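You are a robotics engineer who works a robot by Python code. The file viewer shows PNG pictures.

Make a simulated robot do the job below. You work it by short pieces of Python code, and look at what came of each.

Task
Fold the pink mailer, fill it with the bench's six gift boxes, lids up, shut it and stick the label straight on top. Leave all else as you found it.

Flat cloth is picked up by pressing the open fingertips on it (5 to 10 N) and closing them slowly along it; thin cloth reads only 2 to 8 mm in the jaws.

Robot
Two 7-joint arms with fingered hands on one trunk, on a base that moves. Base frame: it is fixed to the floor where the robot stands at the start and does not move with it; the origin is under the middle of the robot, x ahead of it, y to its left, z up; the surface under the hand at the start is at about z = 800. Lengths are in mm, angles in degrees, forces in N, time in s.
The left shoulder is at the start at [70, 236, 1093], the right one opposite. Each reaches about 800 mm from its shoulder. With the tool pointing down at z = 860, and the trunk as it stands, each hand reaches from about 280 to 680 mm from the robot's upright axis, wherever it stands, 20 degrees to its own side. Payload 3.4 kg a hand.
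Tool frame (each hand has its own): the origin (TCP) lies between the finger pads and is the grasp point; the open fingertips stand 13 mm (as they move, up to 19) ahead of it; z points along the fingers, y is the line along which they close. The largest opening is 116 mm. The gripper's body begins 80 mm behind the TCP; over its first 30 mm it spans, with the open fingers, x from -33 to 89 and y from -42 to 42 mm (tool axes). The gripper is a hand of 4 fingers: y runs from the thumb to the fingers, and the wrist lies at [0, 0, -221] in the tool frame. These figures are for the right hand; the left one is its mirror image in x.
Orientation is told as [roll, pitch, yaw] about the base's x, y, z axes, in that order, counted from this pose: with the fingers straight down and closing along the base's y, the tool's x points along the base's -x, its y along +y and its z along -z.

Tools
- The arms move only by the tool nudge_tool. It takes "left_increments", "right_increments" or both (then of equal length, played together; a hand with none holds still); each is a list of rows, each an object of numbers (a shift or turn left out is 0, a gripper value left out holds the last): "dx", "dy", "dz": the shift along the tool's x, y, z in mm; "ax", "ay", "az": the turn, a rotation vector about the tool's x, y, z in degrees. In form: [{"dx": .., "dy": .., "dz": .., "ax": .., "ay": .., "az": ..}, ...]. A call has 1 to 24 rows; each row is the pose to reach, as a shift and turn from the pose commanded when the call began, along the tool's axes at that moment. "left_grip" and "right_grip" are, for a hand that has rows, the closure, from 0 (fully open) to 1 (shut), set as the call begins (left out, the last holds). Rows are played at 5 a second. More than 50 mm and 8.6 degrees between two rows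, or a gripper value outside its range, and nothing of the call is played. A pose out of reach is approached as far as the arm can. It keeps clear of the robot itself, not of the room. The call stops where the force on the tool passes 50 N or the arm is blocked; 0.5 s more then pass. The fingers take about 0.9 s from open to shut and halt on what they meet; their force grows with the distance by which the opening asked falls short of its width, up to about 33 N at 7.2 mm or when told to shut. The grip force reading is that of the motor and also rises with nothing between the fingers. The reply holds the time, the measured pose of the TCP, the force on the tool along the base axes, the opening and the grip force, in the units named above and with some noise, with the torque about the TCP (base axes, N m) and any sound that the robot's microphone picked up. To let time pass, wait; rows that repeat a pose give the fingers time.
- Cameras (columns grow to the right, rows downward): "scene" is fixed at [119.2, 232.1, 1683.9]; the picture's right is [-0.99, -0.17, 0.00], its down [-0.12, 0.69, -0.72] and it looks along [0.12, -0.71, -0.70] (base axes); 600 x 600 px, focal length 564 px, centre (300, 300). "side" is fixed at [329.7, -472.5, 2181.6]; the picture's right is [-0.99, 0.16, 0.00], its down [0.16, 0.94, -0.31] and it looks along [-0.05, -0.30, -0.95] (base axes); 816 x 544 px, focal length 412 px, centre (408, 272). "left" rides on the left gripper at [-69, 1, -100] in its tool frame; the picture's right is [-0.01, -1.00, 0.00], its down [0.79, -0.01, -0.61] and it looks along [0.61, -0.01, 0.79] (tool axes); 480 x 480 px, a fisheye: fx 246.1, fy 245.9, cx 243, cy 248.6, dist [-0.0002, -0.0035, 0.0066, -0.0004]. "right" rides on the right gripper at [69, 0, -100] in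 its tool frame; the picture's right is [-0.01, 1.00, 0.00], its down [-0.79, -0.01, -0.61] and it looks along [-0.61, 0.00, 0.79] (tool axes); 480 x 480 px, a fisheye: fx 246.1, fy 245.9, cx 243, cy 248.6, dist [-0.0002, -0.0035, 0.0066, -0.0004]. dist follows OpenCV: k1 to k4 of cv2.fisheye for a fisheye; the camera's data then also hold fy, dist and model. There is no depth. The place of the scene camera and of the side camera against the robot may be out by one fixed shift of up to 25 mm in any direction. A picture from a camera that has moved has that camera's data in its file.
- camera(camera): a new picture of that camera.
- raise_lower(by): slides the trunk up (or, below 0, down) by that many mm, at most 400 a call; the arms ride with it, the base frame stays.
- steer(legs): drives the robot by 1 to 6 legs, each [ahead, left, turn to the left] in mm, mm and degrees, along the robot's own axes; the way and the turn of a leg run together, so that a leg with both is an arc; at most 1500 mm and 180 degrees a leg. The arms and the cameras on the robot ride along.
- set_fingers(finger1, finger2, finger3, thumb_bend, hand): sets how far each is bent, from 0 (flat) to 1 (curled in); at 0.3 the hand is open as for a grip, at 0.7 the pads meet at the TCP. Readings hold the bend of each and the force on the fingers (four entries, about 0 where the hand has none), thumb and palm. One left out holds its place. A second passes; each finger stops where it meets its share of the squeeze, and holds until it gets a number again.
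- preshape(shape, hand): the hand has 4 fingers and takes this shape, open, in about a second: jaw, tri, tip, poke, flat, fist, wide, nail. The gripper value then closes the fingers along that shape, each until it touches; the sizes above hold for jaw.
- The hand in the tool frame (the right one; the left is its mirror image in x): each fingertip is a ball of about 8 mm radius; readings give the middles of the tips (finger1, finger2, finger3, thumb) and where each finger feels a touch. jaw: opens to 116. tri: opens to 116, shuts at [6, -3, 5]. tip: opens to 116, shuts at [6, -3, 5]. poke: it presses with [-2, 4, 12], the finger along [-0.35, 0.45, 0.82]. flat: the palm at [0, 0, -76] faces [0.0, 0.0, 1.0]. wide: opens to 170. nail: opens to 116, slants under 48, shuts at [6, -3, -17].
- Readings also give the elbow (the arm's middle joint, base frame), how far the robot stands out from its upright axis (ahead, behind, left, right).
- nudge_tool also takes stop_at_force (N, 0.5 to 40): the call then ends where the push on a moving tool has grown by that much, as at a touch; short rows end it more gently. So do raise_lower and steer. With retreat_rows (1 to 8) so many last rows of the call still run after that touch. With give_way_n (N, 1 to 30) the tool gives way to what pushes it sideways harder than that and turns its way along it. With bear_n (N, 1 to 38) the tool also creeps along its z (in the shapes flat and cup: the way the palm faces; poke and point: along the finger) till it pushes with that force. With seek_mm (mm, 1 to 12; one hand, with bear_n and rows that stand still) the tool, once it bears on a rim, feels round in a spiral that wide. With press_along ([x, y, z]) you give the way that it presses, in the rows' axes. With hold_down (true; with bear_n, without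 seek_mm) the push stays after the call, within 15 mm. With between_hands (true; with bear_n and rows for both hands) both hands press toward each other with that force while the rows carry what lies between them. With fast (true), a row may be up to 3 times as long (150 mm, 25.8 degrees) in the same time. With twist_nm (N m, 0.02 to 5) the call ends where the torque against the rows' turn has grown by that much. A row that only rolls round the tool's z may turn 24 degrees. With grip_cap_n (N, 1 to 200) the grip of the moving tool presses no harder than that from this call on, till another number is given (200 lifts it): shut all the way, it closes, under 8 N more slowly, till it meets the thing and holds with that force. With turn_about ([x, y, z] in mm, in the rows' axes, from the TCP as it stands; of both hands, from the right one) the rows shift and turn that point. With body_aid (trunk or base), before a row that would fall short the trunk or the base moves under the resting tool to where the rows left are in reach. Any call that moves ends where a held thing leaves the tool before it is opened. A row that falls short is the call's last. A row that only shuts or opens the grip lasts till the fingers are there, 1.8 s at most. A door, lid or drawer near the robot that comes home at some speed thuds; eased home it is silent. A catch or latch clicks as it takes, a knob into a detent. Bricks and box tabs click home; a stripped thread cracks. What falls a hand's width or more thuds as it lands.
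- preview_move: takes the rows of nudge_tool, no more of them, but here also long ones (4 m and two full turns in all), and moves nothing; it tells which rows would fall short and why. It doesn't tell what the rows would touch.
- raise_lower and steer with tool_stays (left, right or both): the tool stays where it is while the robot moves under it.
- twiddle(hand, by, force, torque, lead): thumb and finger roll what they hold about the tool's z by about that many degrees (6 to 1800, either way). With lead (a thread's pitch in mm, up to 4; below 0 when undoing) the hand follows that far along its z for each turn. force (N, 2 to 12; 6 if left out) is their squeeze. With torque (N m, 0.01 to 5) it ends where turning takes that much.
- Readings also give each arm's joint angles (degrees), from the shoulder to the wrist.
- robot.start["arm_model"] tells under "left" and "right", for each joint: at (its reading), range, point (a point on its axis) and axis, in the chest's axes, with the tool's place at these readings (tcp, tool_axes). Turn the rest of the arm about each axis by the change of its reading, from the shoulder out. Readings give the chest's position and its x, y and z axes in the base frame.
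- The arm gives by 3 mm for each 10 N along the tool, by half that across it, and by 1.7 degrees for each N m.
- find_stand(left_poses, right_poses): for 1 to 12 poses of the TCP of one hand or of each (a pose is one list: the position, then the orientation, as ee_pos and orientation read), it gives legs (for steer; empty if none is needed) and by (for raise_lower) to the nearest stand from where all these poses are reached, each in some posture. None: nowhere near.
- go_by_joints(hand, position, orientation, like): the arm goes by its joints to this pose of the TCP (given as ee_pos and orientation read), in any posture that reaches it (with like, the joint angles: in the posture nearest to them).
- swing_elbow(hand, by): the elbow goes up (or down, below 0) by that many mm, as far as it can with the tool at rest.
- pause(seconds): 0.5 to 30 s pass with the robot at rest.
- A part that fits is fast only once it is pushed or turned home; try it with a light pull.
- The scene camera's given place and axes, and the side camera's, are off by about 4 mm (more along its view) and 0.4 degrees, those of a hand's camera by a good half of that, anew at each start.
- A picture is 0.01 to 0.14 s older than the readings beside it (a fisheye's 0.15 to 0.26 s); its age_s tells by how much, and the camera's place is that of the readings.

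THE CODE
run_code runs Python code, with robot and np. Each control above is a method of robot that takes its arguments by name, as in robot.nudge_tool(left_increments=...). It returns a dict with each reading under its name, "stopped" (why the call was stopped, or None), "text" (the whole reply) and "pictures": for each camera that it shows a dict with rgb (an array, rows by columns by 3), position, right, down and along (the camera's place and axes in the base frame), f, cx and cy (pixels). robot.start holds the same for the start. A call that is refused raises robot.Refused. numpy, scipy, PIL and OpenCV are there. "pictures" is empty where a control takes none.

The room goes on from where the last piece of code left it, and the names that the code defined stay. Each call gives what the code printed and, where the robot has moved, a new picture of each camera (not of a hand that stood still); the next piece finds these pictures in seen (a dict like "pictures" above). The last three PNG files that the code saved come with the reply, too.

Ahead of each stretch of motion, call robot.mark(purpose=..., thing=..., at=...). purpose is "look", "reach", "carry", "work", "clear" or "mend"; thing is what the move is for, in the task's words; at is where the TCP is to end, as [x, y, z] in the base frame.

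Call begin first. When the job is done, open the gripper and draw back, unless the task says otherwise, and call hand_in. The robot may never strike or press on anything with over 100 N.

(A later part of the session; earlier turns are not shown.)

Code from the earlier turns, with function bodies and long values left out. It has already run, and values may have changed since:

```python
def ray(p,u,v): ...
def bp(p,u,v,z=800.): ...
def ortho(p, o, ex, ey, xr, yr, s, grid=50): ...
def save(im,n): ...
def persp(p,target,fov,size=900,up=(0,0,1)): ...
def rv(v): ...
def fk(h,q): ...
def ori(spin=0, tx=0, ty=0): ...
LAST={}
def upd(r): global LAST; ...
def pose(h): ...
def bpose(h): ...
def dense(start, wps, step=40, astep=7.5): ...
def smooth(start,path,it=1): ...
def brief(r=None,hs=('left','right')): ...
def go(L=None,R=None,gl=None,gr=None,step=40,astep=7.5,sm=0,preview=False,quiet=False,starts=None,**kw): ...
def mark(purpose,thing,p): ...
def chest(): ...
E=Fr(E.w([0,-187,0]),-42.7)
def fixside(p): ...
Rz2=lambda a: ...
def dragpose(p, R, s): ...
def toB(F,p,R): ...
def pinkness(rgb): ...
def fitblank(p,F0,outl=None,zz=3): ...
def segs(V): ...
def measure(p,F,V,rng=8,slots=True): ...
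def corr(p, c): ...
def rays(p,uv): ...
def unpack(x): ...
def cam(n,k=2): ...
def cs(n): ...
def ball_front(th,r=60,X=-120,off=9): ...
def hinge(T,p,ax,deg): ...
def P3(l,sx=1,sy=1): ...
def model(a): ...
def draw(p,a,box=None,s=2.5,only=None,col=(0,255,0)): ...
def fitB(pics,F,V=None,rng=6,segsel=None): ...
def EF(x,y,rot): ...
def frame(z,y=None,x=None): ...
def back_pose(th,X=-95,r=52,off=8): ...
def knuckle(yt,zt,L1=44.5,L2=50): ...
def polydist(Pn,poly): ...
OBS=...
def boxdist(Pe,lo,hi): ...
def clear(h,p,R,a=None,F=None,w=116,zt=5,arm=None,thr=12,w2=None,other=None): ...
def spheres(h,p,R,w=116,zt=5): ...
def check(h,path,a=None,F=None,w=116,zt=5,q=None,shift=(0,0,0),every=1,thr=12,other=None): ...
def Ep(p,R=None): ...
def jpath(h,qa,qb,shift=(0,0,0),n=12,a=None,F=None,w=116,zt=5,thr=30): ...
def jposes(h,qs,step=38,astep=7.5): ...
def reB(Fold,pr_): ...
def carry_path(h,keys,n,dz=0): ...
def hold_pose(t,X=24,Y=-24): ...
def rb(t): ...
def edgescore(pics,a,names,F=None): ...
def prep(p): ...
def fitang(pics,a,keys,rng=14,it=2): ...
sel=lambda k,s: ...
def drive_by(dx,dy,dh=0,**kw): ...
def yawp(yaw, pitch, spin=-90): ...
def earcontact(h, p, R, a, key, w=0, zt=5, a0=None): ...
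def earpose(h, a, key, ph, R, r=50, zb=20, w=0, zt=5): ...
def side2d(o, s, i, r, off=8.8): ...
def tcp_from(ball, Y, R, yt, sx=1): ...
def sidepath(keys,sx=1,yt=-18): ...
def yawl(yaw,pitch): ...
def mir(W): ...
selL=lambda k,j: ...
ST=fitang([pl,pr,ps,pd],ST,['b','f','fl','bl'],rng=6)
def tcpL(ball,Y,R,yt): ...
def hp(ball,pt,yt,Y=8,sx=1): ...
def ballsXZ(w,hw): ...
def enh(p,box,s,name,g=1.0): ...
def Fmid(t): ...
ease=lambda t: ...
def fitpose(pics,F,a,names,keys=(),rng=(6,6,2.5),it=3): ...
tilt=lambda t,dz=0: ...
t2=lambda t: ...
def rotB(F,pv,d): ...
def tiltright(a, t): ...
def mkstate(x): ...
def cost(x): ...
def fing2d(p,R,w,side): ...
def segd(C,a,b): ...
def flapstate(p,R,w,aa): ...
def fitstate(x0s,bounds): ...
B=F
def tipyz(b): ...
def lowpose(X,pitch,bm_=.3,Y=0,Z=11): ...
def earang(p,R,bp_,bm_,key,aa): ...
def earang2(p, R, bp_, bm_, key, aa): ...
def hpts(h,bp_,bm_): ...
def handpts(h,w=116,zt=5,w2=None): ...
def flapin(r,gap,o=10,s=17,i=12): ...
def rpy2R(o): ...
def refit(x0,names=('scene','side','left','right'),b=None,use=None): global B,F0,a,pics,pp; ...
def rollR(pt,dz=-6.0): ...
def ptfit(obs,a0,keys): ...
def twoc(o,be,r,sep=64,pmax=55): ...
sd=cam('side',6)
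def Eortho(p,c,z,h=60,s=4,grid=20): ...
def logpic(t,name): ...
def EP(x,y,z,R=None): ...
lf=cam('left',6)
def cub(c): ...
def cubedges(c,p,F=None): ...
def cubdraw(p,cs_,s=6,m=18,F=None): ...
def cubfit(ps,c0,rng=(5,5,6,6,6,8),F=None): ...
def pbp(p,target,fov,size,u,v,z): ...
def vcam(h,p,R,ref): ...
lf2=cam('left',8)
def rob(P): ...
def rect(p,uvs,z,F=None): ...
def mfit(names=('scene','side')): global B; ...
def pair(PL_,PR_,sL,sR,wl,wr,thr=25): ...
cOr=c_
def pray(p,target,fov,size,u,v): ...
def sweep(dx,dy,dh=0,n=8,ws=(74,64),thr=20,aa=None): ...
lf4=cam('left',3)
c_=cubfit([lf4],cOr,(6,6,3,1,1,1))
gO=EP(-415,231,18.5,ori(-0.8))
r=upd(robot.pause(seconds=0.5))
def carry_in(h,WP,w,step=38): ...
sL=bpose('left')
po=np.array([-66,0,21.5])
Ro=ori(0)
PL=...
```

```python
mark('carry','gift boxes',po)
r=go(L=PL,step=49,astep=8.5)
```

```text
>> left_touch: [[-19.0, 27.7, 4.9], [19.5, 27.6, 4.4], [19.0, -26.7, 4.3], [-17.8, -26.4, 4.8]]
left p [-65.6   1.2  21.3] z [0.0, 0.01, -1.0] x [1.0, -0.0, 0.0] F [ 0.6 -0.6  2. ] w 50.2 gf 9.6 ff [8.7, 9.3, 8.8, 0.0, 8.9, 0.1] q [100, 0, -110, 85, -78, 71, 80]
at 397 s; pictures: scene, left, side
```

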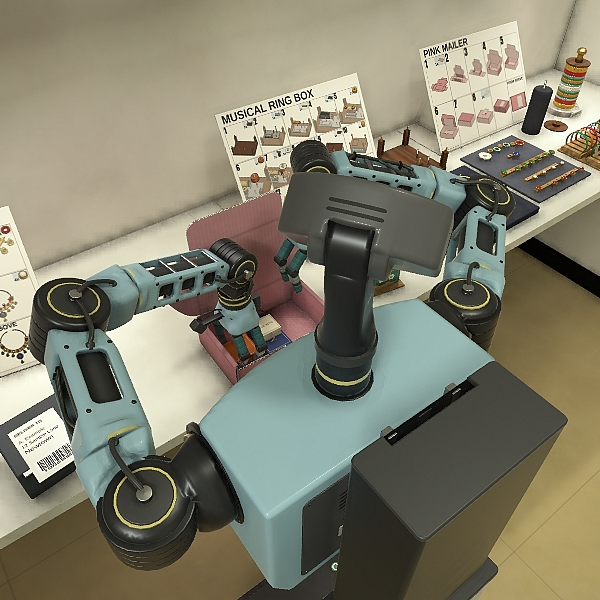

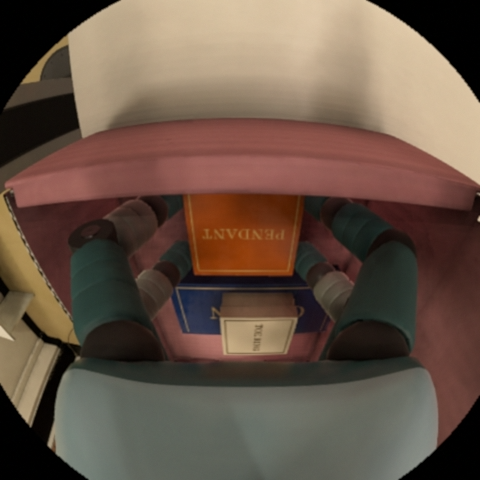

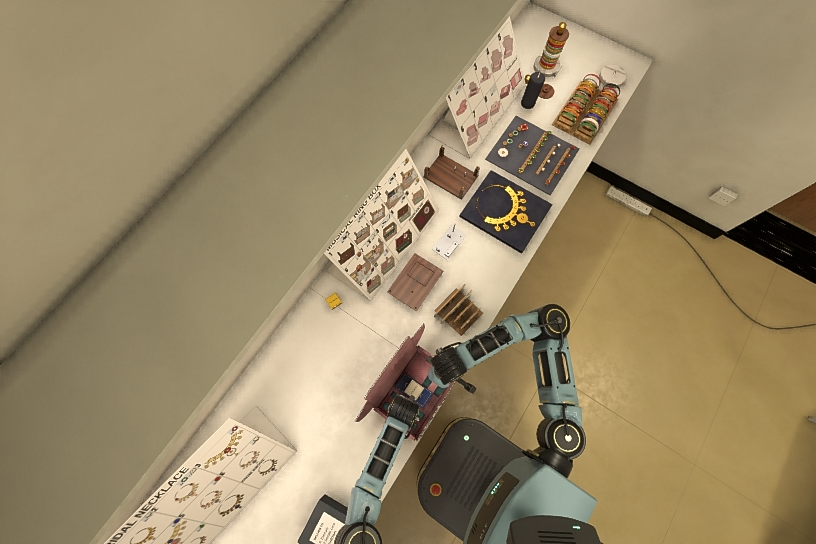

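```python
OBS.update({'cardL':([-560,300,0],[-298,560,60]),'cardL2':([-560,320,60],[-298,560,150]),'cardL3':([-560,350,150],[-298,560,370]),
 'cardLb':([-714,340,0],[-560,560,60]),'cardLb2':([-714,360,60],[-560,560,150]),'cardLb3':([-714,390,150],[-560,560,370]),
 'tray':([-915,38,0],[-745,362,35]),'ballerina':([-795,290,0],[-755,330,85]),'cardE':([-1350,390,0],[-968,560,80]),'cardE2':([-1350,415,80],[-968,560,370]),
 'earmat':([-1340,175,0],[-950,330,110]),'stand':([-1300,50,0],[-1030,120,60]),'wallL':([-1500,-2000,-800],[-1350,600,2000])})
def Erob(): return E.l([*LAST['robot x, y, heading'][:2],800])[:2]
r0_=Erob(); tgt=np.array([-835,-140.]); sh=np.r_[tgt-r0_,0]
# travel poses (at the present stand)
tL=EP(-985-sh[0],215-sh[1],185,ori(45)); tR=EP(-660-sh[0],205-sh[1],185,yawp(-45,0)); print(E.l(B.w(tL[0])),E.l(B.w(tR[0])))
sL=bpose('left'); sR=bpose('right')
PL=smooth(sL,dense(sL,[(sL[0]+[0,0,50],sL[1]),(sL[0]+[-6,-4,100],sL[1]),tL],36,8),1); PR=smooth(sR,dense(sR,[tR],20,6),1)
qL=check('left',PL,ST,w=62,thr=8,every=9); qR=check('right',PR,ST,w=88,thr=12,every=9); pair(PL,PR,sL,sR,62,88)
gG=EP(-808,428,18,yawp(-60,0)); gP=EP(-905,468,18,ori(44))
P1=dense(EP(-660,205,185,yawp(-45,0)),[EP(-790,390,130,yawp(-60,0)),(gG[0]+[0,0,70],gG[1]),gG],40,8)
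q=check('right',P1,None,w=88,thr=20,every=3,q=qR,shift=sh)
P2=dense(EP(-985,215,185,ori(45)),[EP(-910,440,140,ori(44)),(gP[0]+[0,0,70],gP[1]),gP],40,8)
q=check('left',P2,None,w=62,thr=20,every=3,q=qL,shift=sh)
```

```text
[-248.8   20.   185. ] [ 76.2  10.  185. ]
0 [-66.   1.  46.] [102, 1, -108, 85, -76, 74, 79]  {}
9 [-262.  -64.  176.] [124, 45, -105, 123, -65, 85, 113]  {}
10 [-294.  -74.  185.] [127, 52, -106, 127, -64, 88, 117]  {}
0 [ 71. -34. 170.] [88, 60, -69, 123, 100, -107, -19]  {}
7 [ 31. -73. 185.] [92, 54, -69, 129, 105, -106, 31]  {}
hand-hand {0: 23, 1: 17, 2: 15}
0 [-734.  127.  176.] [92, 48, -72, 121, 101, -105, 32]  {}
3 [-802.  217.  148.] [91, 28, -79, 95, 92, -102, 31]  {'wrist-cardLb3': 20}
4 [-825.  247.  139.] [91, 22, -80, 84, 90, -100, 29]  {'wrist-cardLb3': 12, 'plug-cardLb3': 8, 'forearm-cardLb3': 12}
5 [-848.  277.  130.] [91, 14, -81, 71, 88, -99, 27]  {'forearm-cardLb3': 0}
6 [-857.  296.  109.] [90, 9, -83, 63, 87, -96, 23]  {'forearm-cardLb3': 2}
7 [-867.  315.   88.] [89, 4, -84, 53, 85, -94, 18]  {'forearm-cardLb3': -4}
8 [-867.  315.   53.] [85, 4, -86, 53, 84, -90, 18]  {'forearm-cardLb3': -3, 'fing-tray': 19, 'tip-tray': 9}
9 [-867.  315.   18.] [82, 4, -87, 52, 82, -87, 17]  {'fing-bench': 15, 'tip-bench': 4, 'forearm-cardLb3': -2, 'knuck-tray': 17, 'fing-tray': 0, 'tip-tray': 3}
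0 [-1027.   128.   179.] [124, 47, -107, 120, -66, 87, 114]  {}
3 [-998.  226.  159.] [116, 32, -108, 95, -68, 85, 103]  {'knuck-cardE2': 8, 'fing-cardE2': 12}
4 [-989.  258.  153.] [113, 27, -108, 84, -69, 85, 99]  {'knuck-cardE2': 1, 'wrist-cardE2': 4, 'fing-cardE2': 5, 'body-cardE2': 12, 'tip-cardE2': 15, 'forearm-cardE2': 6}
5 [-979.  291.  146.] [110, 20, -108, 73, -69, 86, 94]  {'knuck-cardE2': -11, 'wrist-cardE2': -2, 'fing-cardE2': -10, 'body-cardE2': 0, 'tip-cardE2': -2, 'forearm-cardE2': -3}
6 [-969.  323.  140.] [107, 13, -108, 59, -69, 87, 87]  {'knuck-cardE2': -5, 'wrist-cardE2': 8, 'fing-cardE2': -1, 'body-cardE2': 11, 'cam-cardE2': 12, 'tip-cardE2': 9, 'forearm-cardE2': -18}
7 [-967.  337.  114.] [103, 10, -109, 53, -69, 85, 85]  {'knuck-cardE2': -2, 'wrist-cardE2': 11, 'fing-cardE2': 2, 'body-cardE2': 13, 'cam-cardE2': 0, 'tip-cardE2': 12, 'forearm-cardE2': -17}
8 [-965.  351.   88.] [100, 6, -110, 45, -70, 84, 81]  {'fing-cardE': 16, 'tip-cardE': 14, 'knuck-cardE2': 0, 'wrist-cardE2': 13, 'fing-cardE2': 4, 'body-cardE2': 16, 'cam-cardE2': -7, 'tip-cardE2': 14, 'forearm-cardE2': -14}
9 [-965.  351.   53.] [96, 6, -111, 45, -71, 81, 81]  {'knuck-cardE': 8, 'fing-cardE': 5, 'tip-cardE': 14, 'knuck-cardE2': 0, 'wrist-cardE2': 13, 'fing-cardE2': 4, 'body-cardE2': 16, 'cam-cardE2': -7, 'forearm-cardE2': -14}
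10 [-965.  351.   18.] [93, 5, -112, 43, -72, 77, 81]  {'fing-bench': 15, 'tip-bench': 4, 'knuck-cardE': 0, 'fing-cardE': 4, 'tip-cardE': 14, 'knuck-cardE2': 7, 'wrist-cardE2': 13, 'body-cardE2': 16, 'cam-cardE2': -7, 'forearm-cardE2': -14}
at 397 s; pictures: none, as the robot has not moved
```

```python
def hitplane(o,w,P0,n): return o+w*((P0-o)@n)/(w@n)
tg=E.w([-950,200,0])
br=pbp(lf,tg,60,1000,703,472,1.4); bl=pbp(lf,tg,60,1000,580,378,1.4); print('ear card',br,bl)
e=(br-bl)/np.linalg.norm(br-bl); tr=hitplane(*pray(lf,tg,60,1000,893,170),br,e); tl=hitplane(*pray(lf,tg,60,1000,695,162),bl,e); print(tr,tl)
nbl=E.l(bp(lf2,385,192,801.4)); nbr=E.l(bp(lf2,198,332,801.4)); print('neck',nbl,nbr)
e2=(nbr-nbl)/np.linalg.norm(nbr-nbl); ntl=hitplane(E.l(lf2['position']),E.R.T@ray(lf2,476,325),nbl,e2); print(ntl)
print('wall',[pbp(lf2,E.w([-850,450,0]),36,900,u,v,1.4) for u,v in((275,266),(750,378),(400,308))], 'left wall',[pbp(lf,tg,60,1000,u,v,1.4) for u,v in((290,373),(580,372))])
save(persp(lf2,E.w([-750,400,150]),75,900),'a.png')
```

```text
ear card [-976.  397.    1.] [-1333.   383.     1.]
[-981.9  547.4  262.1] [-1338.4   521.    261.8]
neck [-713.6  375.2    1.4] [-288.3  303.1    1.4]
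[-688.   525.9  269.3]
wall [array([-1066.,   593.,     1.]), array([-773.,  590.,    1.]), array([-965.,  576.,    1.])] left wall [array([-1435.,    14.,     1.]), array([-1363.,   392.,     1.])]
at 397 s; pictures: a.png
```

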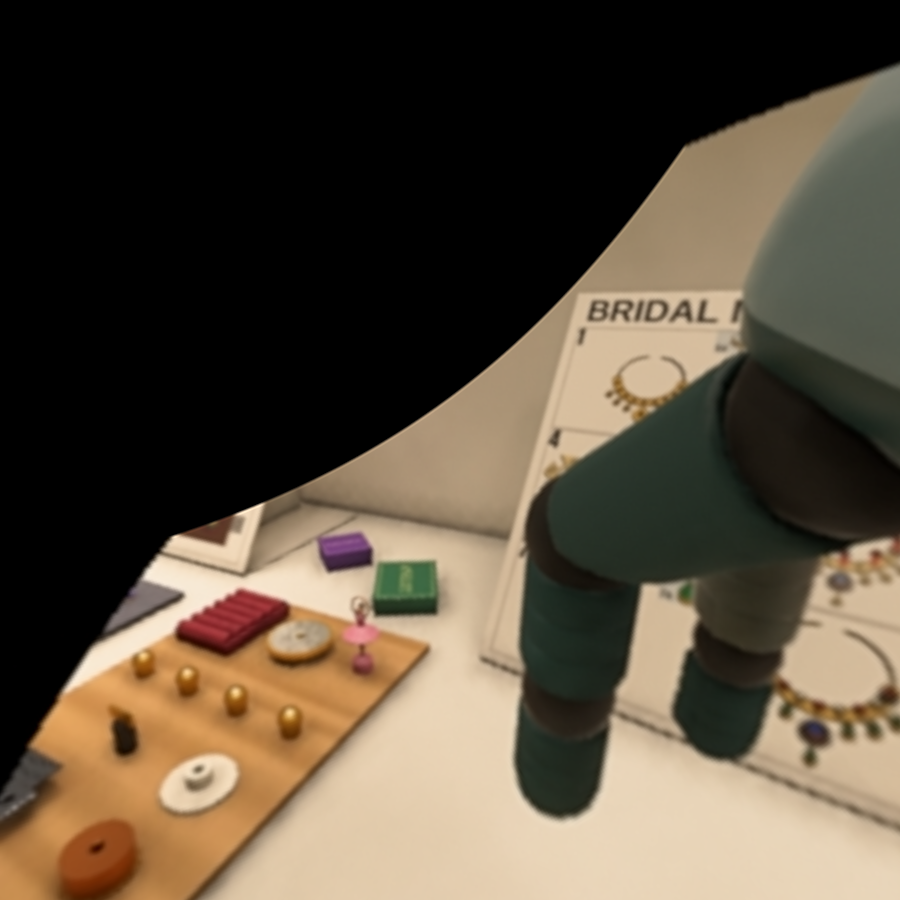

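```python
for k in ('cardL','cardL2','cardL3','cardLb','cardLb2','cardLb3','cardE','cardE2','cardR'): OBS.pop(k,None)
def wedge(p1_,p2_,back=150,H=270):
    p1_=np.r_[p1_,1.4]; p2_=np.r_[p2_,1.4]; e=(p2_-p1_)/np.linalg.norm(p2_-p1_); n=np.array([-e[1],e[0],0]); up=n*back+[0,0,H]
    return [np.array([p1_,p2_,p2_+up,p1_+up]),np.array([p1_,p1_+up,p1_+n*(back+30)]),np.array([p2_,p2_+up,p2_+n*(back+30)])]
save(np.hstack([ortho(sd,E.w([0,0,z]),E.R[:,0],E.R[:,1],(100,700),(300,620),1.3,50) for z in (1.4,270)]),'a.png')
POLY={'neck':wedge((-712,366),(-298,295)),'earc':wedge((-1330,380),(-965,385)),'music':wedge((212,378),(640,378))}
clear0=clear
def clear(h,p,R,a=None,F=None,w=116,zt=5,arm=None,thr=12,w2=None,other=None):
    res=clear0(h,p,R,a,F,w,zt,arm,thr,w2,other)
    nm,pts,rad=handpts(h,w,zt,w2); Wd=B.w(p+pts@R.T); nm=list(nm)
    if arm is not None:
        for i0,i1,n_,r_ in ((3,5,'forearm',48),(1,3,'upper',52)):
            for s in np.linspace(0,1,9): Wd=np.vstack([Wd,arm[i0]+(arm[i1]-arm[i0])*s]); rad=np.r_[rad,r_]; nm.append(n_)
    Pe=E.l(Wd); nm=np.array(nm)
    for o,pl in POLY.items():
        d=np.min([polydist(Pe,x) for x in pl],0)-rad
        for n_ in set(nm):
            v=d[nm==n_].min()
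            if v<thr: res[n_+'-'+o]=int(round(v))
    return res
q=check('right',P1,None,w=88,thr=25,every=9,q=qR,shift=sh)
for sp in (44,134):
    gP=EP(-905,468,18,ori(sp)); P2=dense(EP(-985,215,185,ori(45)),[EP(-900,400,150,ori(sp)),(gP[0]+[0,0,70],gP[1]),gP],40,8)
    q=check('left',P2,None,w=62,thr=20,every=19,q=qL,shift=sh)
```

```text
0 [-734.  127.  176.] [92, 48, -72, 121, 101, -105, 32]  {}
6 [-857.  296.  109.] [90, 9, -83, 63, 87, -96, 23]  {'tip-ballerina': 23}
8 [-867.  315.   53.] [85, 4, -86, 53, 84, -90, 18]  {'fing-tray': 19, 'tip-tray': 9}
9 [-867.  315.   18.] [82, 4, -87, 52, 82, -87, 17]  {'fing-bench': 15, 'tip-bench': 4, 'knuck-tray': 17, 'fing-tray': 0, 'tip-tray': 3}
0 [-1024.   127.   179.] [124, 47, -107, 120, -66, 87, 115]  {}
6 [-960.  306.  129.] [107, 15, -108, 66, -69, 85, 92]  {'knuck-earc': 18, 'fing-earc': 17, 'tip-earc': 18}
7 [-963.  329.  109.] [104, 11, -109, 57, -70, 84, 87]  {'knuck-earc': -1, 'fing-earc': 3, 'tip-earc': 13}
8 [-965.  351.   88.] [100, 6, -110, 45, -70, 84, 81]  {'knuck-earc': -2, 'fing-earc': 2, 'body-earc': 15, 'tip-earc': 12}
9 [-965.  351.   53.] [96, 6, -111, 45, -71, 81, 81]  {'knuck-earc': -2, 'fing-earc': 2, 'body-earc': 13, 'tip-earc': 12}
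10 [-965.  351.   18.] [93, 5, -112, 43, -72, 77, 81]  {'fing-bench': 15, 'tip-bench': 4, 'knuck-earc': -2, 'fing-earc': 2, 'body-earc': 13, 'cam-earc': 19, 'tip-earc': 12}
0 [-1030.   112.   182.] [126, 49, -107, 123, -65, 87, 123]  {}
13 [-963.  329.  109.] [119, -1, -145, 57, -32, 71, 166]  {'fing-earc': 15, 'tip-earc': 14}
14 [-965.  351.   88.] [111, -3, -145, 45, -33, 73, 162]  {'knuck-earc': 2, 'fing-earc': 1, 'plug-earc': 19, 'body-earc': 19, 'tip-earc': 11}
15 [-965.  351.   53.] [108, -3, -145, 45, -35, 70, 163]  {'knuck-earc': -4, 'fing-earc': 0, 'plug-earc': 19, 'body-earc': 13, 'tip-earc': 11}
16 [-965.  351.   18.] [103, -4, -145, 43, -36, 68, 163]  {'fing-bench': 15, 'tip-bench': 4, 'knuck-earc': -4, 'fing-earc': 0, 'plug-earc': 19, 'body-earc': 13, 'tip-earc': 11}
at 397 s; pictures: a.png
```

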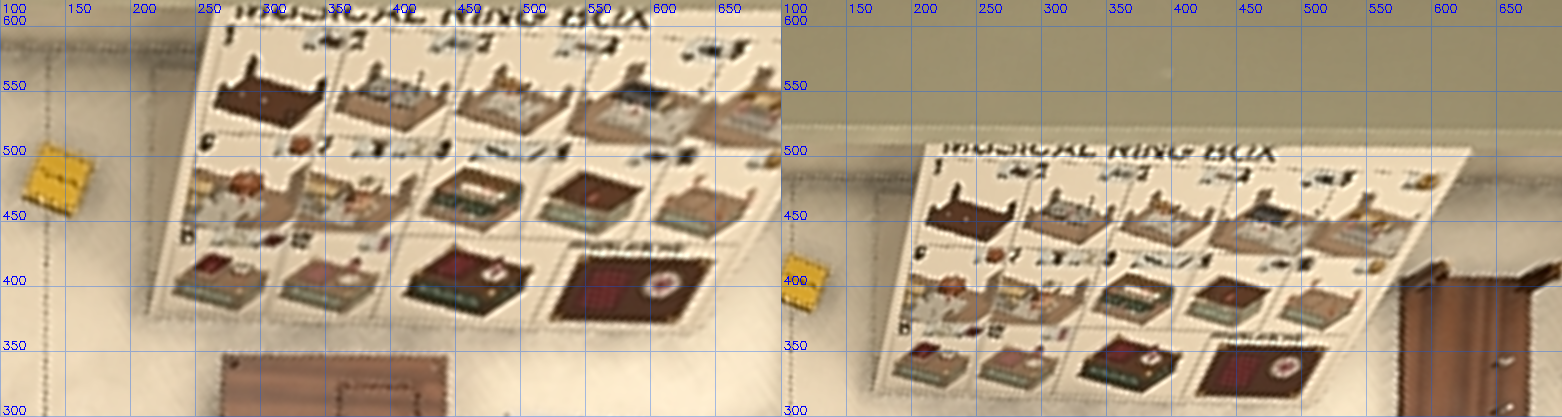

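```python
OBS['wall']=([-2500,580,0],[2500,700,2000]); OBS['bench']=([-2500,-1,-36],[2500,585,1.4])
POLY['earc']=wedge((-1330,383),(-972,392)); POLY['music']=wedge((212,378),(632,368),135,270)
sL=bpose('left'); sR=bpose('right')
PL=smooth(sL,dense(sL,[(sL[0]+[0,0,50],sL[1]),(sL[0]+[-6,-4,100],sL[1]),tL],36,8),1)
PR=smooth(sR,dense(sR,[(np.array([85,-65,180.]),yawp(-20,0)),tR],12,6),1); pair(PL,PR,sL,sR,62,88)
mark('clear','gift boxes',tL[0])
r=go(L=PL,R=PR,step=49,astep=8.5,gl=1-63/116,gr=1-88/116)
sweep(sh[0],sh[1],n=20,ws=(62,88),thr=30)
```

```text
hand-hand {}
left p [-296.6  -73.1  185.7] z [0.0, -0.0, -1.0] x [0.68, 0.73, -0.0] F [0.3 0.7 0.7] w 63.0 gf 0.1 ff [0.1, 0.0, 0.1, 0.0, 0.1, 0.0] q [128, 53, -107, 127, -63, 88, 116]
right p [ 30.6 -73.3 186.2] z [0.01, -0.0, -1.0] x [-0.68, -0.73, -0.0] F [ 0.7 -0.4 -0.2] w 86.4 gf 0.1 ff [0.0, 0.0, 0.1, 0.0, 0.0, 0.0] q [95, 54, -71, 128, 107, -106, 31]
left [-987.  216.  186.] {'upper-wallL': 28}
right [-660.  205.  186.] {}
at 399 s; pictures: scene, right, left, side
```

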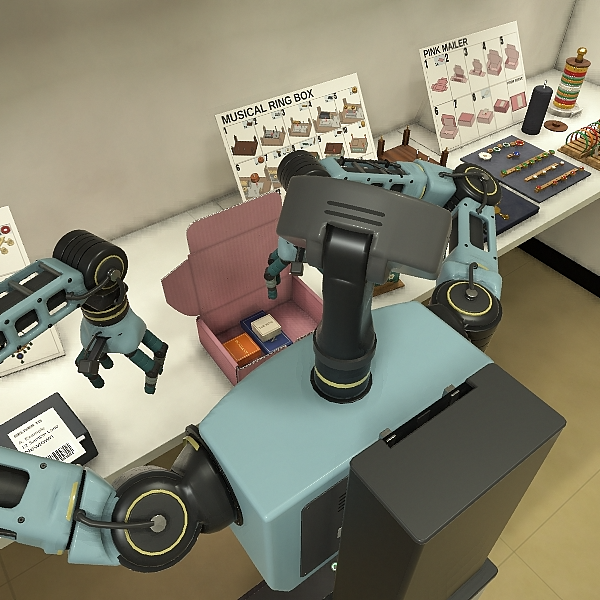

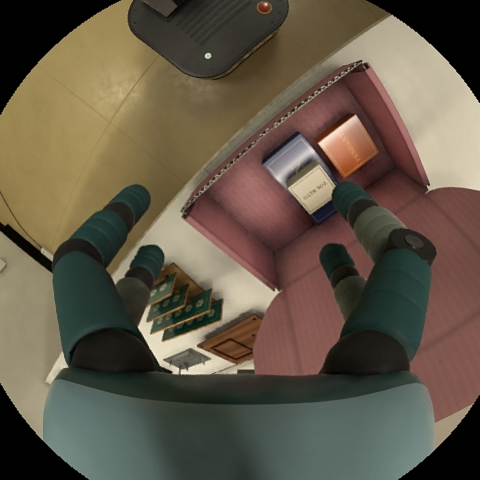

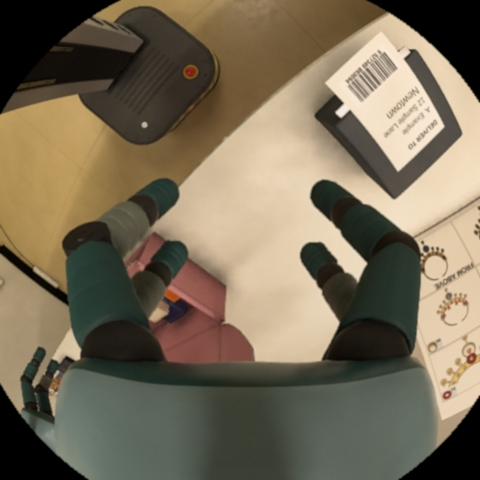

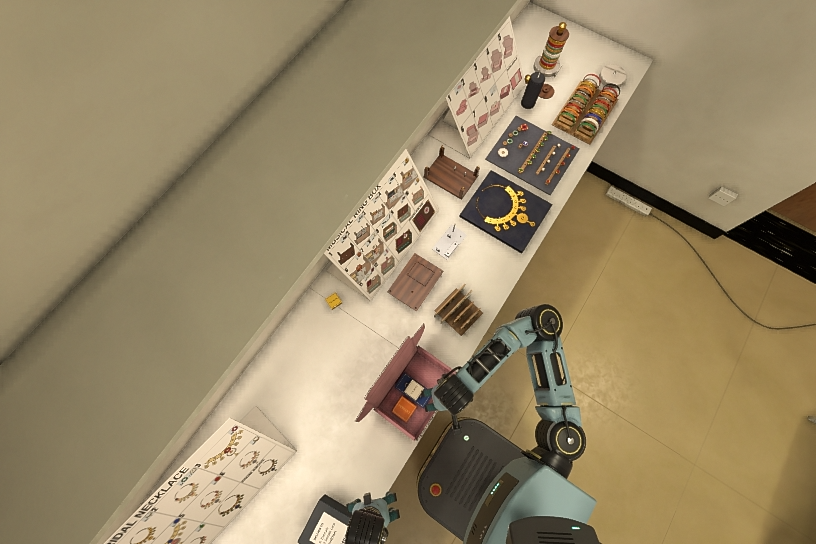

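```python
r0_=Erob(); tgt=np.array([-800,-152.]); sh=np.r_[tgt-r0_,0]
q=check('right',P1[-3:],None,w=88,thr=10,every=9,shift=sh); gP=EP(-905,468,18,ori(44)); q=check('left',[gP],None,w=62,thr=10,shift=sh)
mark('reach','gift boxes',EP(-625,193,186))
r=drive_by(sh[0],sh[1]); print(E.l(pose('left')[0]),E.l(pose('right')[0]),Erob(),LAST['robot x, y, heading'])
lf6=cam('left',4); rt6=cam('right',4)
save(np.hstack([ortho(p_,E.w([0,0,1.4]),E.R[:,0],E.R[:,1],(-1060,-660),(240,600),2,20) for p_ in (lf6,rt6)]),'a.png')
```

```text
0 [-867.  315.   88.] [91, -7, -88, 37, 89, -92, 13]  {}
1 [-867.  315.   53.] [88, -7, -89, 37, 88, -89, 13]  {'tip-tray': 9}
2 [-867.  315.   18.] [84, -8, -91, 35, 87, -85, 12]  {'tip-bench': 4, 'fing-tray': 0, 'tip-tray': 3}
0 [-965.  351.   18.] [93, 8, -113, 42, -71, 78, 76]  {'tip-bench': 4, 'knuck-earc': 6, 'fing-earc': 10}
[-950.6  200.3  184.5] [-623.8  188.3  186.7] [-798.  -153.2] [697.1, 267.7, -43.9]
at 404 s; pictures: scene, right, left, side, a.png
```

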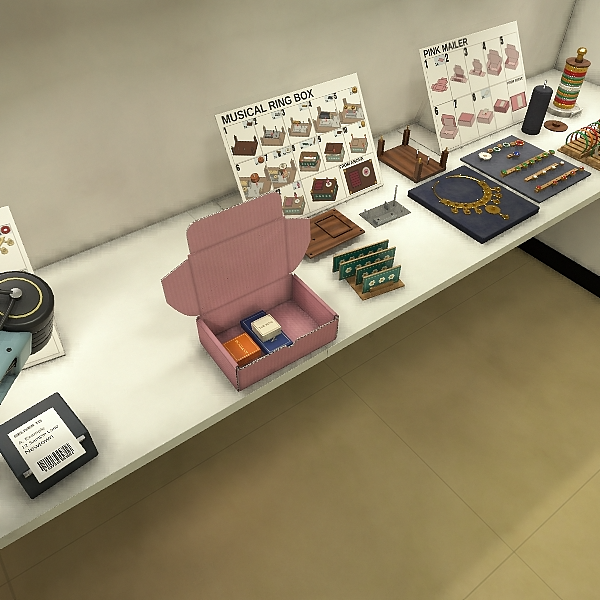

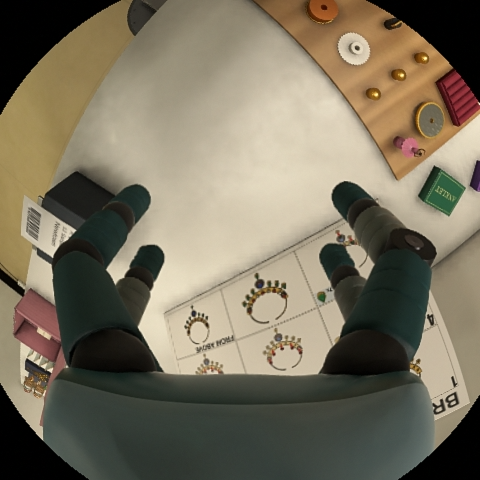

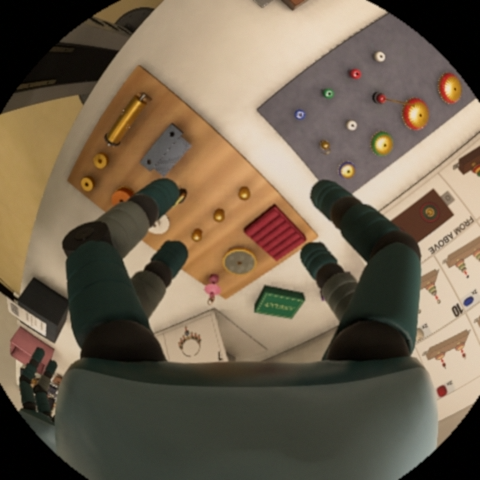

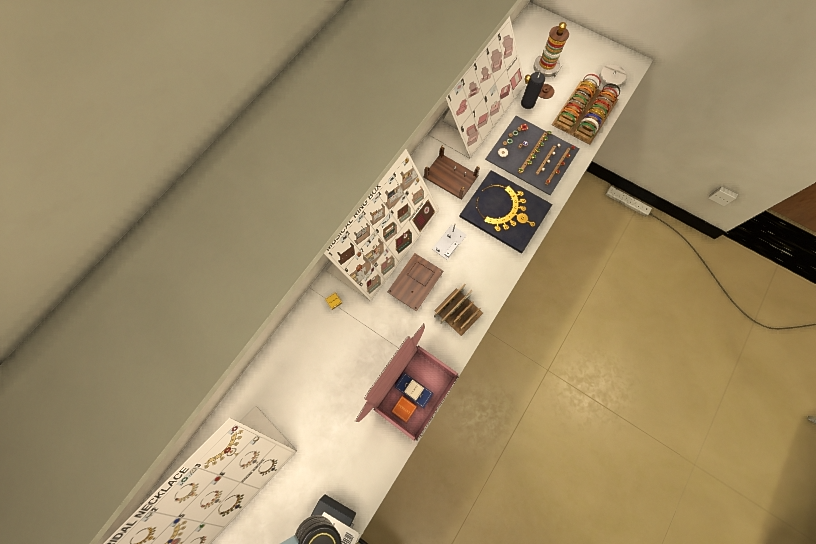

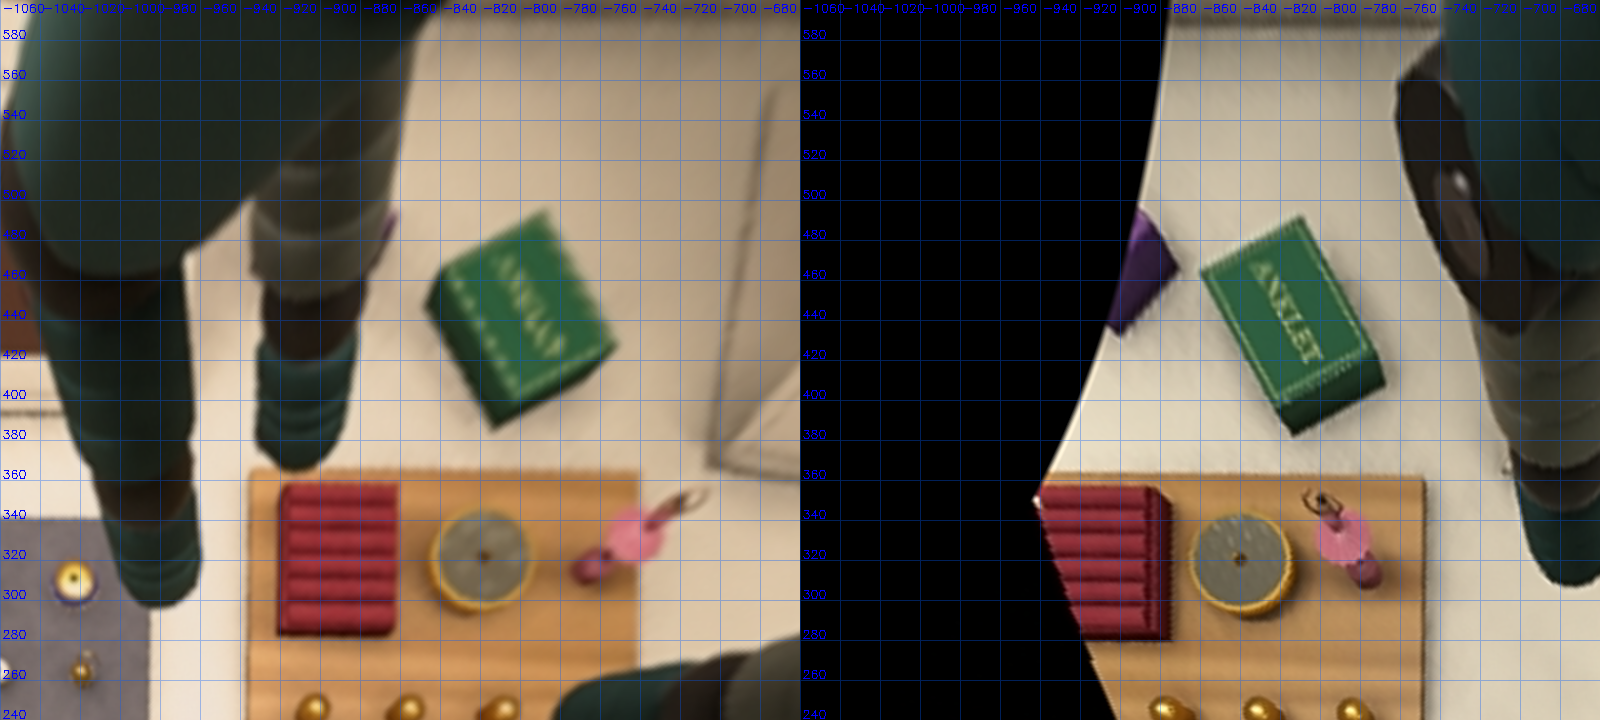

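```python
cGr=cubfit([lf6,rt6],[-808,428,29,54,70,18],(5,5,4,4,5,4))
OBS['tray']=([-937,38,0],[-748,364,8]); OBS['cushion']=([-922,280,0],[-865,355,30]); OBS['ballerina']=([-795,293,0],[-757,330,70]); OBS['purple']=([-938,434,0],[-872,502,20])
gG=EP(cGr[0],cGr[1],18,yawp(cGr[2]-90,0)); sR=bpose('right')
PR=smooth(sR,dense(sR,[EP(-785,385,128,yawp(-59,0)),(gG[0]+[0,0,66],gG[1]),(gG[0]+[0,0,10],gG[1],20),gG],36,8),1)
q=check('right',PR,None,w=86,thr=14,every=9,other=spheres('left',*bpose('left'),63))
save(np.hstack([cubdraw(lf6,[cGr],m=8),cubdraw(rt6,[cGr],m=8)]),'a.png')
r=go(R=PR,step=49,astep=8.5,preview=True)
```

```text
[-808.5  427.2   30.9   54.8   72.9   17.2] -154.4
0 [-696.  105.  179.] [94, 49, -73, 122, 103, -105, 31]  {}
9 [-864.  309.   85.] [90, -7, -86, 38, 87, -92, 12]  {}
12 [-867.  314.   30.] [85, -10, -88, 30, 85, -87, 9]  {'tip-tray': 12, 'tip-purple': 14}
13 [-867.  314.   18.] [84, -11, -89, 29, 85, -86, 8]  {'tip-bench': 4, 'fing-tray': 11, 'tip-tray': 3, 'fing-purple': 12, 'tip-purple': 13}
14 rows; every row is in reach
right fingertips at the last pose, as now bent (base frame): [[1186.0, -111.0, 814.0], [1178.0, -148.0, 814.0], [1076.0, -127.0, 813.0], [1083.0, -91.0, 814.0]]
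at 404 s; pictures: scene, side, a.png
```

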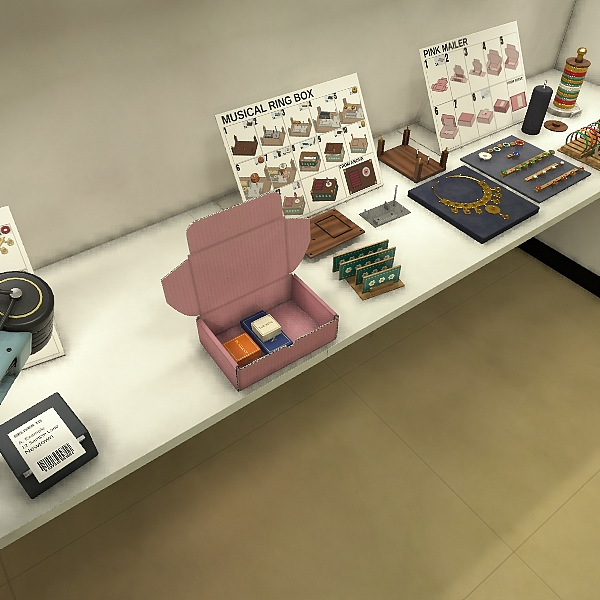

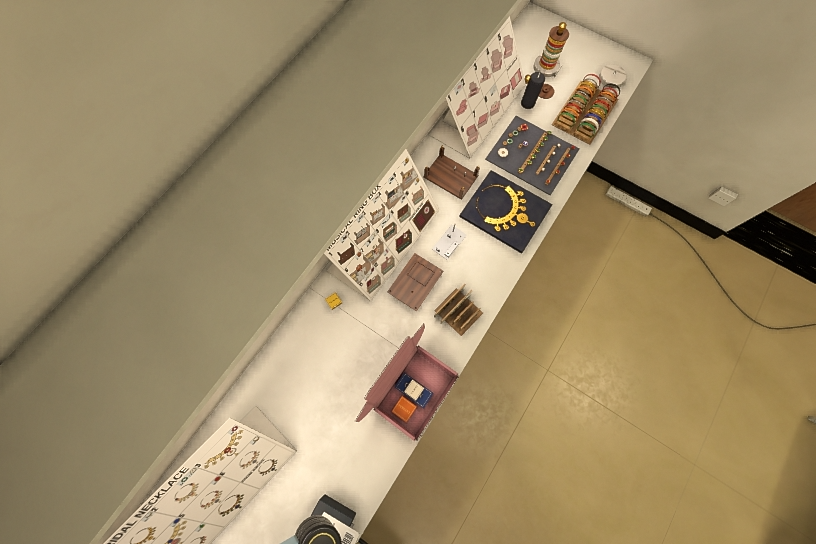

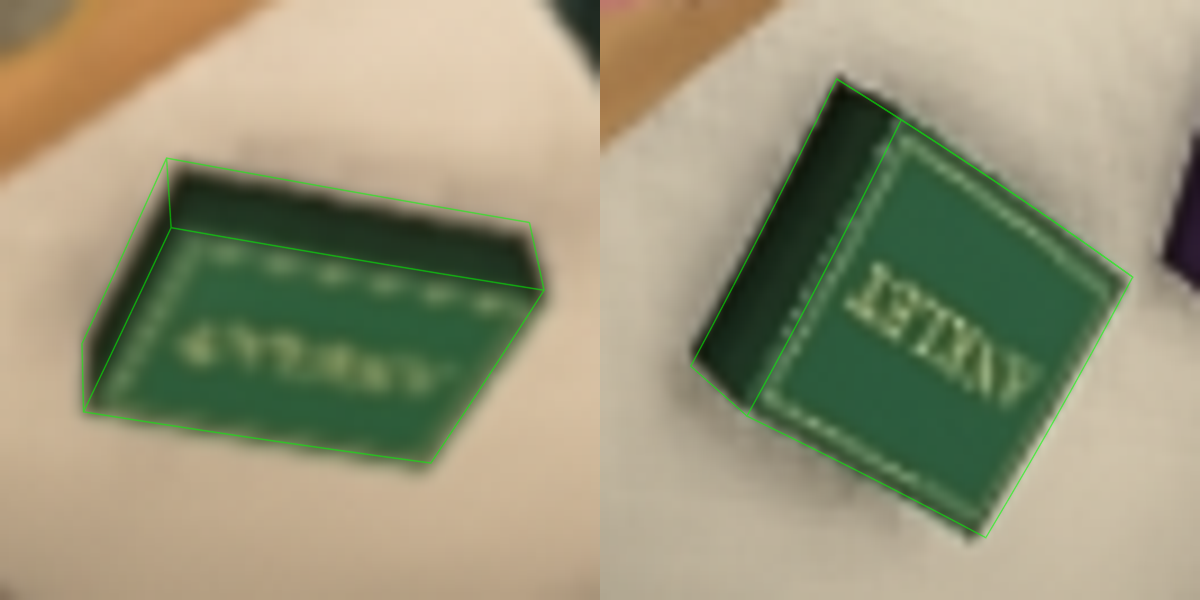

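```python
mark('reach','gift boxes',gG[0])
r=go(R=PR,step=49,astep=8.5)
rt7=cam('right',3)
if not r.get('stopped') and np.linalg.norm(LAST['right_force'])<3 and max(LAST['right_finger forces'])<1:
    r=go(R=[gG,gG,gG],gr=1,grip_cap_n=10)
```

```text
right p [-867.6  314.9   19.5] z [0.0, 0.0, -1.0] x [-0.84, -0.54, 0.0] F [ 0.4 -0.1 -0.2] w 86.4 gf 0.1 ff [0.0, 0.0, 0.0, 0.0, 0.1, 0.1] q [83, -10, -86, 32, 82, -87, 10]
  >> right_touch: [[19.2, 37.7, 4.6], [-17.7, 37.6, 4.8], [-18.9, -35.8, 4.6], [18.5, -34.7, 5.0]]
right p [-866.   313.    15.8] z [0.0, -0.0, -1.0] x [-0.84, -0.54, -0.0] F [0.  0.  0.2] w 67.9 gf 10.6 ff [5.7, 5.4, 4.8, 0.1, 6.3, 0.1] q [83, -9, -86, 33, 82, -87, 11]
at 409 s; pictures: scene, right, side
```

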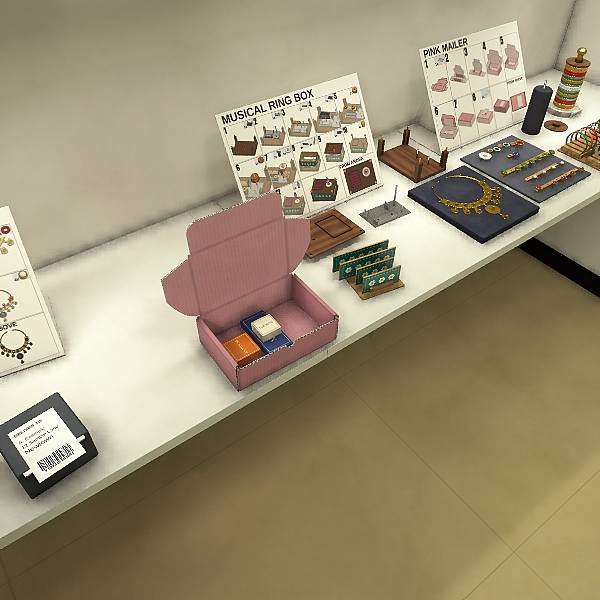

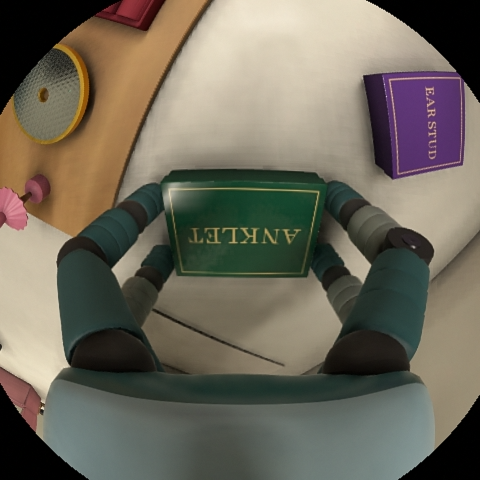

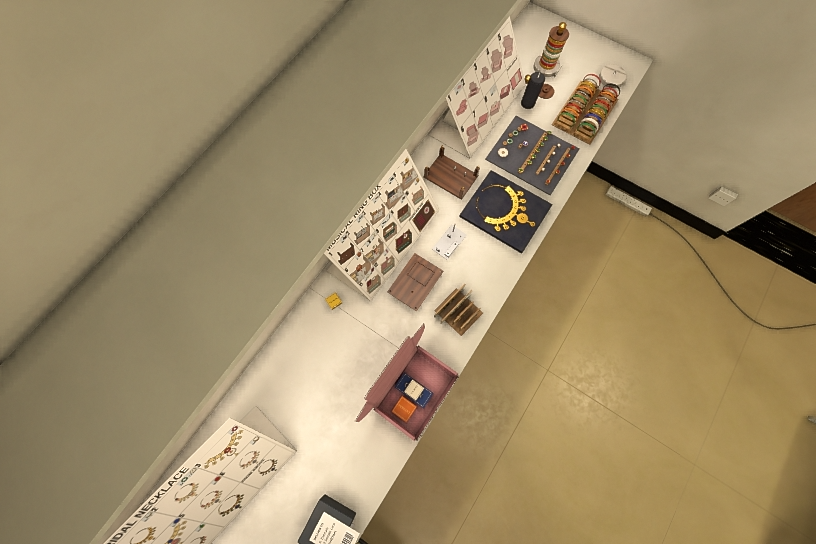

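```python
zG=bpose('right')[0][2]-1.4
cPu=cubfit([rt7],[-904,467,44,47,47,17],(5,5,4,3,3,3)); save(cubdraw(rt7,[cPu],m=8),'a.png'); OBS.pop('purple')
sR=bpose('right'); sL=bpose('left')
tR=EP(-625,190,170,yawp(-70,0))
PR=smooth(sR,dense(sR,[(sR[0]+[0,0,55],sR[1]),EP(-785,390,122,yawp(-60,0)),EP(-700,280,155,yawp(-65,0)),tR],30,8),1)
gP=EP(cPu[0],cPu[1],17,ori(cPu[2]))
PL=smooth(sL,dense(sL,[EP(-948,225,182,ori(45))+(7,),EP(-915,390,140,ori(44)),(gP[0]+[0,-4,72],gP[1])],30,8),1)
print(len(PL),len(PR)); pair(PL,PR,sL,sR,63,70)
q=check('right',PR,None,w=70,thr=12,every=9); q=check('left',PL,None,w=63,thr=14,every=9)
```

```text
[-903.5  467.8   47.4   44.2   46.8   18.5] -52.4
14 14
hand-hand {}
0 [-866.  313.   43.] [85, -8, -85, 35, 83, -89, 11]  {}
9 [-754.  170.  154.] [90, 33, -76, 105, 94, -104, 46]  {}
13 [-676.   83.  170.] [90, 55, -70, 130, 104, -105, 55]  {}
0 [-1002.    88.   184.] [128, 51, -107, 125, -63, 88, 116]  {}
9 [-973.  271.  139.] [112, 26, -110, 78, -69, 85, 93]  {}
11 [-968.  310.  114.] [107, 19, -111, 64, -69, 84, 88]  {'fing-earc': 14}
12 [-966.  329.  102.] [104, 14, -111, 55, -69, 84, 85]  {'knuck-earc': 3, 'fing-earc': 7}
13 [-964.  347.   89.] [100, 9, -111, 44, -69, 84, 81]  {'knuck-earc': 6, 'fing-earc': 10}
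at 409 s; pictures: a.png
```

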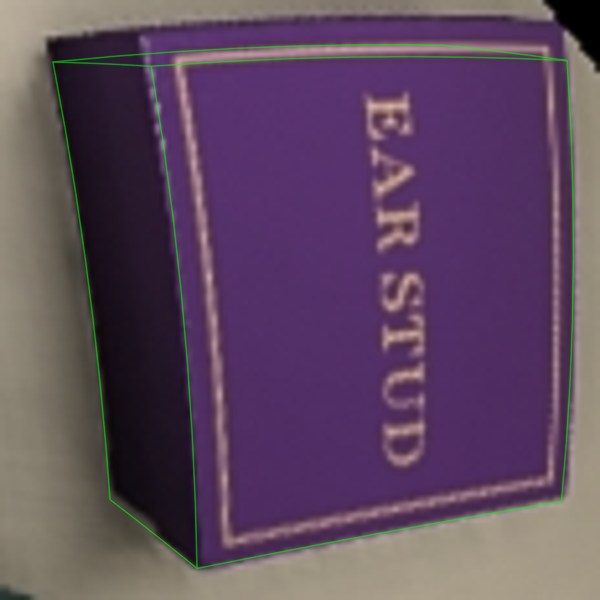

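```python
cPu=np.array([-905,466.3,47.4,48,47,18.3]); gP=EP(cPu[0],cPu[1],17,ori(cPu[2]))
PL=smooth(sL,dense(sL,[EP(-948,225,182,ori(45))+(7,),EP(-900,385,145,ori(46)),EP(-893,445,105,ori(47.4))],30,8),1)
pair(PL,PR,sL,sR,63,70); q=check('left',PL,None,w=63,thr=14,every=19)
mark('reach','gift boxes',PL[-1][0])
r=go(L=PL,R=PR,step=49,astep=8.5,gl=1-60/116)
lf7=cam('left',3)
save(ortho(lf7,E.w([0,0,1.4]),E.R[:,0],E.R[:,1],(-1060,-820),(340,590),3.5,20),'a.png')
```

```text
hand-hand {}
0 [-1002.    88.   184.] [128, 51, -107, 125, -63, 88, 116]  {}
12 [-953.  329.  105.] [104, 12, -110, 53, -69, 84, 86]  {}
  >> right_touch: [[19.8, 38.2, 4.8], [-18.7, 36.9, 5.1], [-19.1, -35.3, 4.7], [18.7, -35.1, 4.7]]
left p [-951.   328.5  107.1] z [-0.0, 0.0, -1.0] x [0.65, 0.76, 0.0] F [0.2 0.6 0. ] w 59.2 gf 0.1 ff [0.0, 0.0, 0.1, 0.1, 0.0, 0.0] q [104, 13, -110, 55, -70, 84, 87]
right p [-677.5   83.1  169.2] z [-0.0, 0.0, -1.0] x [-0.93, -0.37, 0.0] F [ 0.6 -0.2 -0.6] w 66.7 gf 10.0 ff [8.9, 8.4, 7.6, 0.0, 9.7, 0.0] q [93, 55, -72, 130, 104, -104, 56]
at 413 s; pictures: scene, right, left, side, a.png
```

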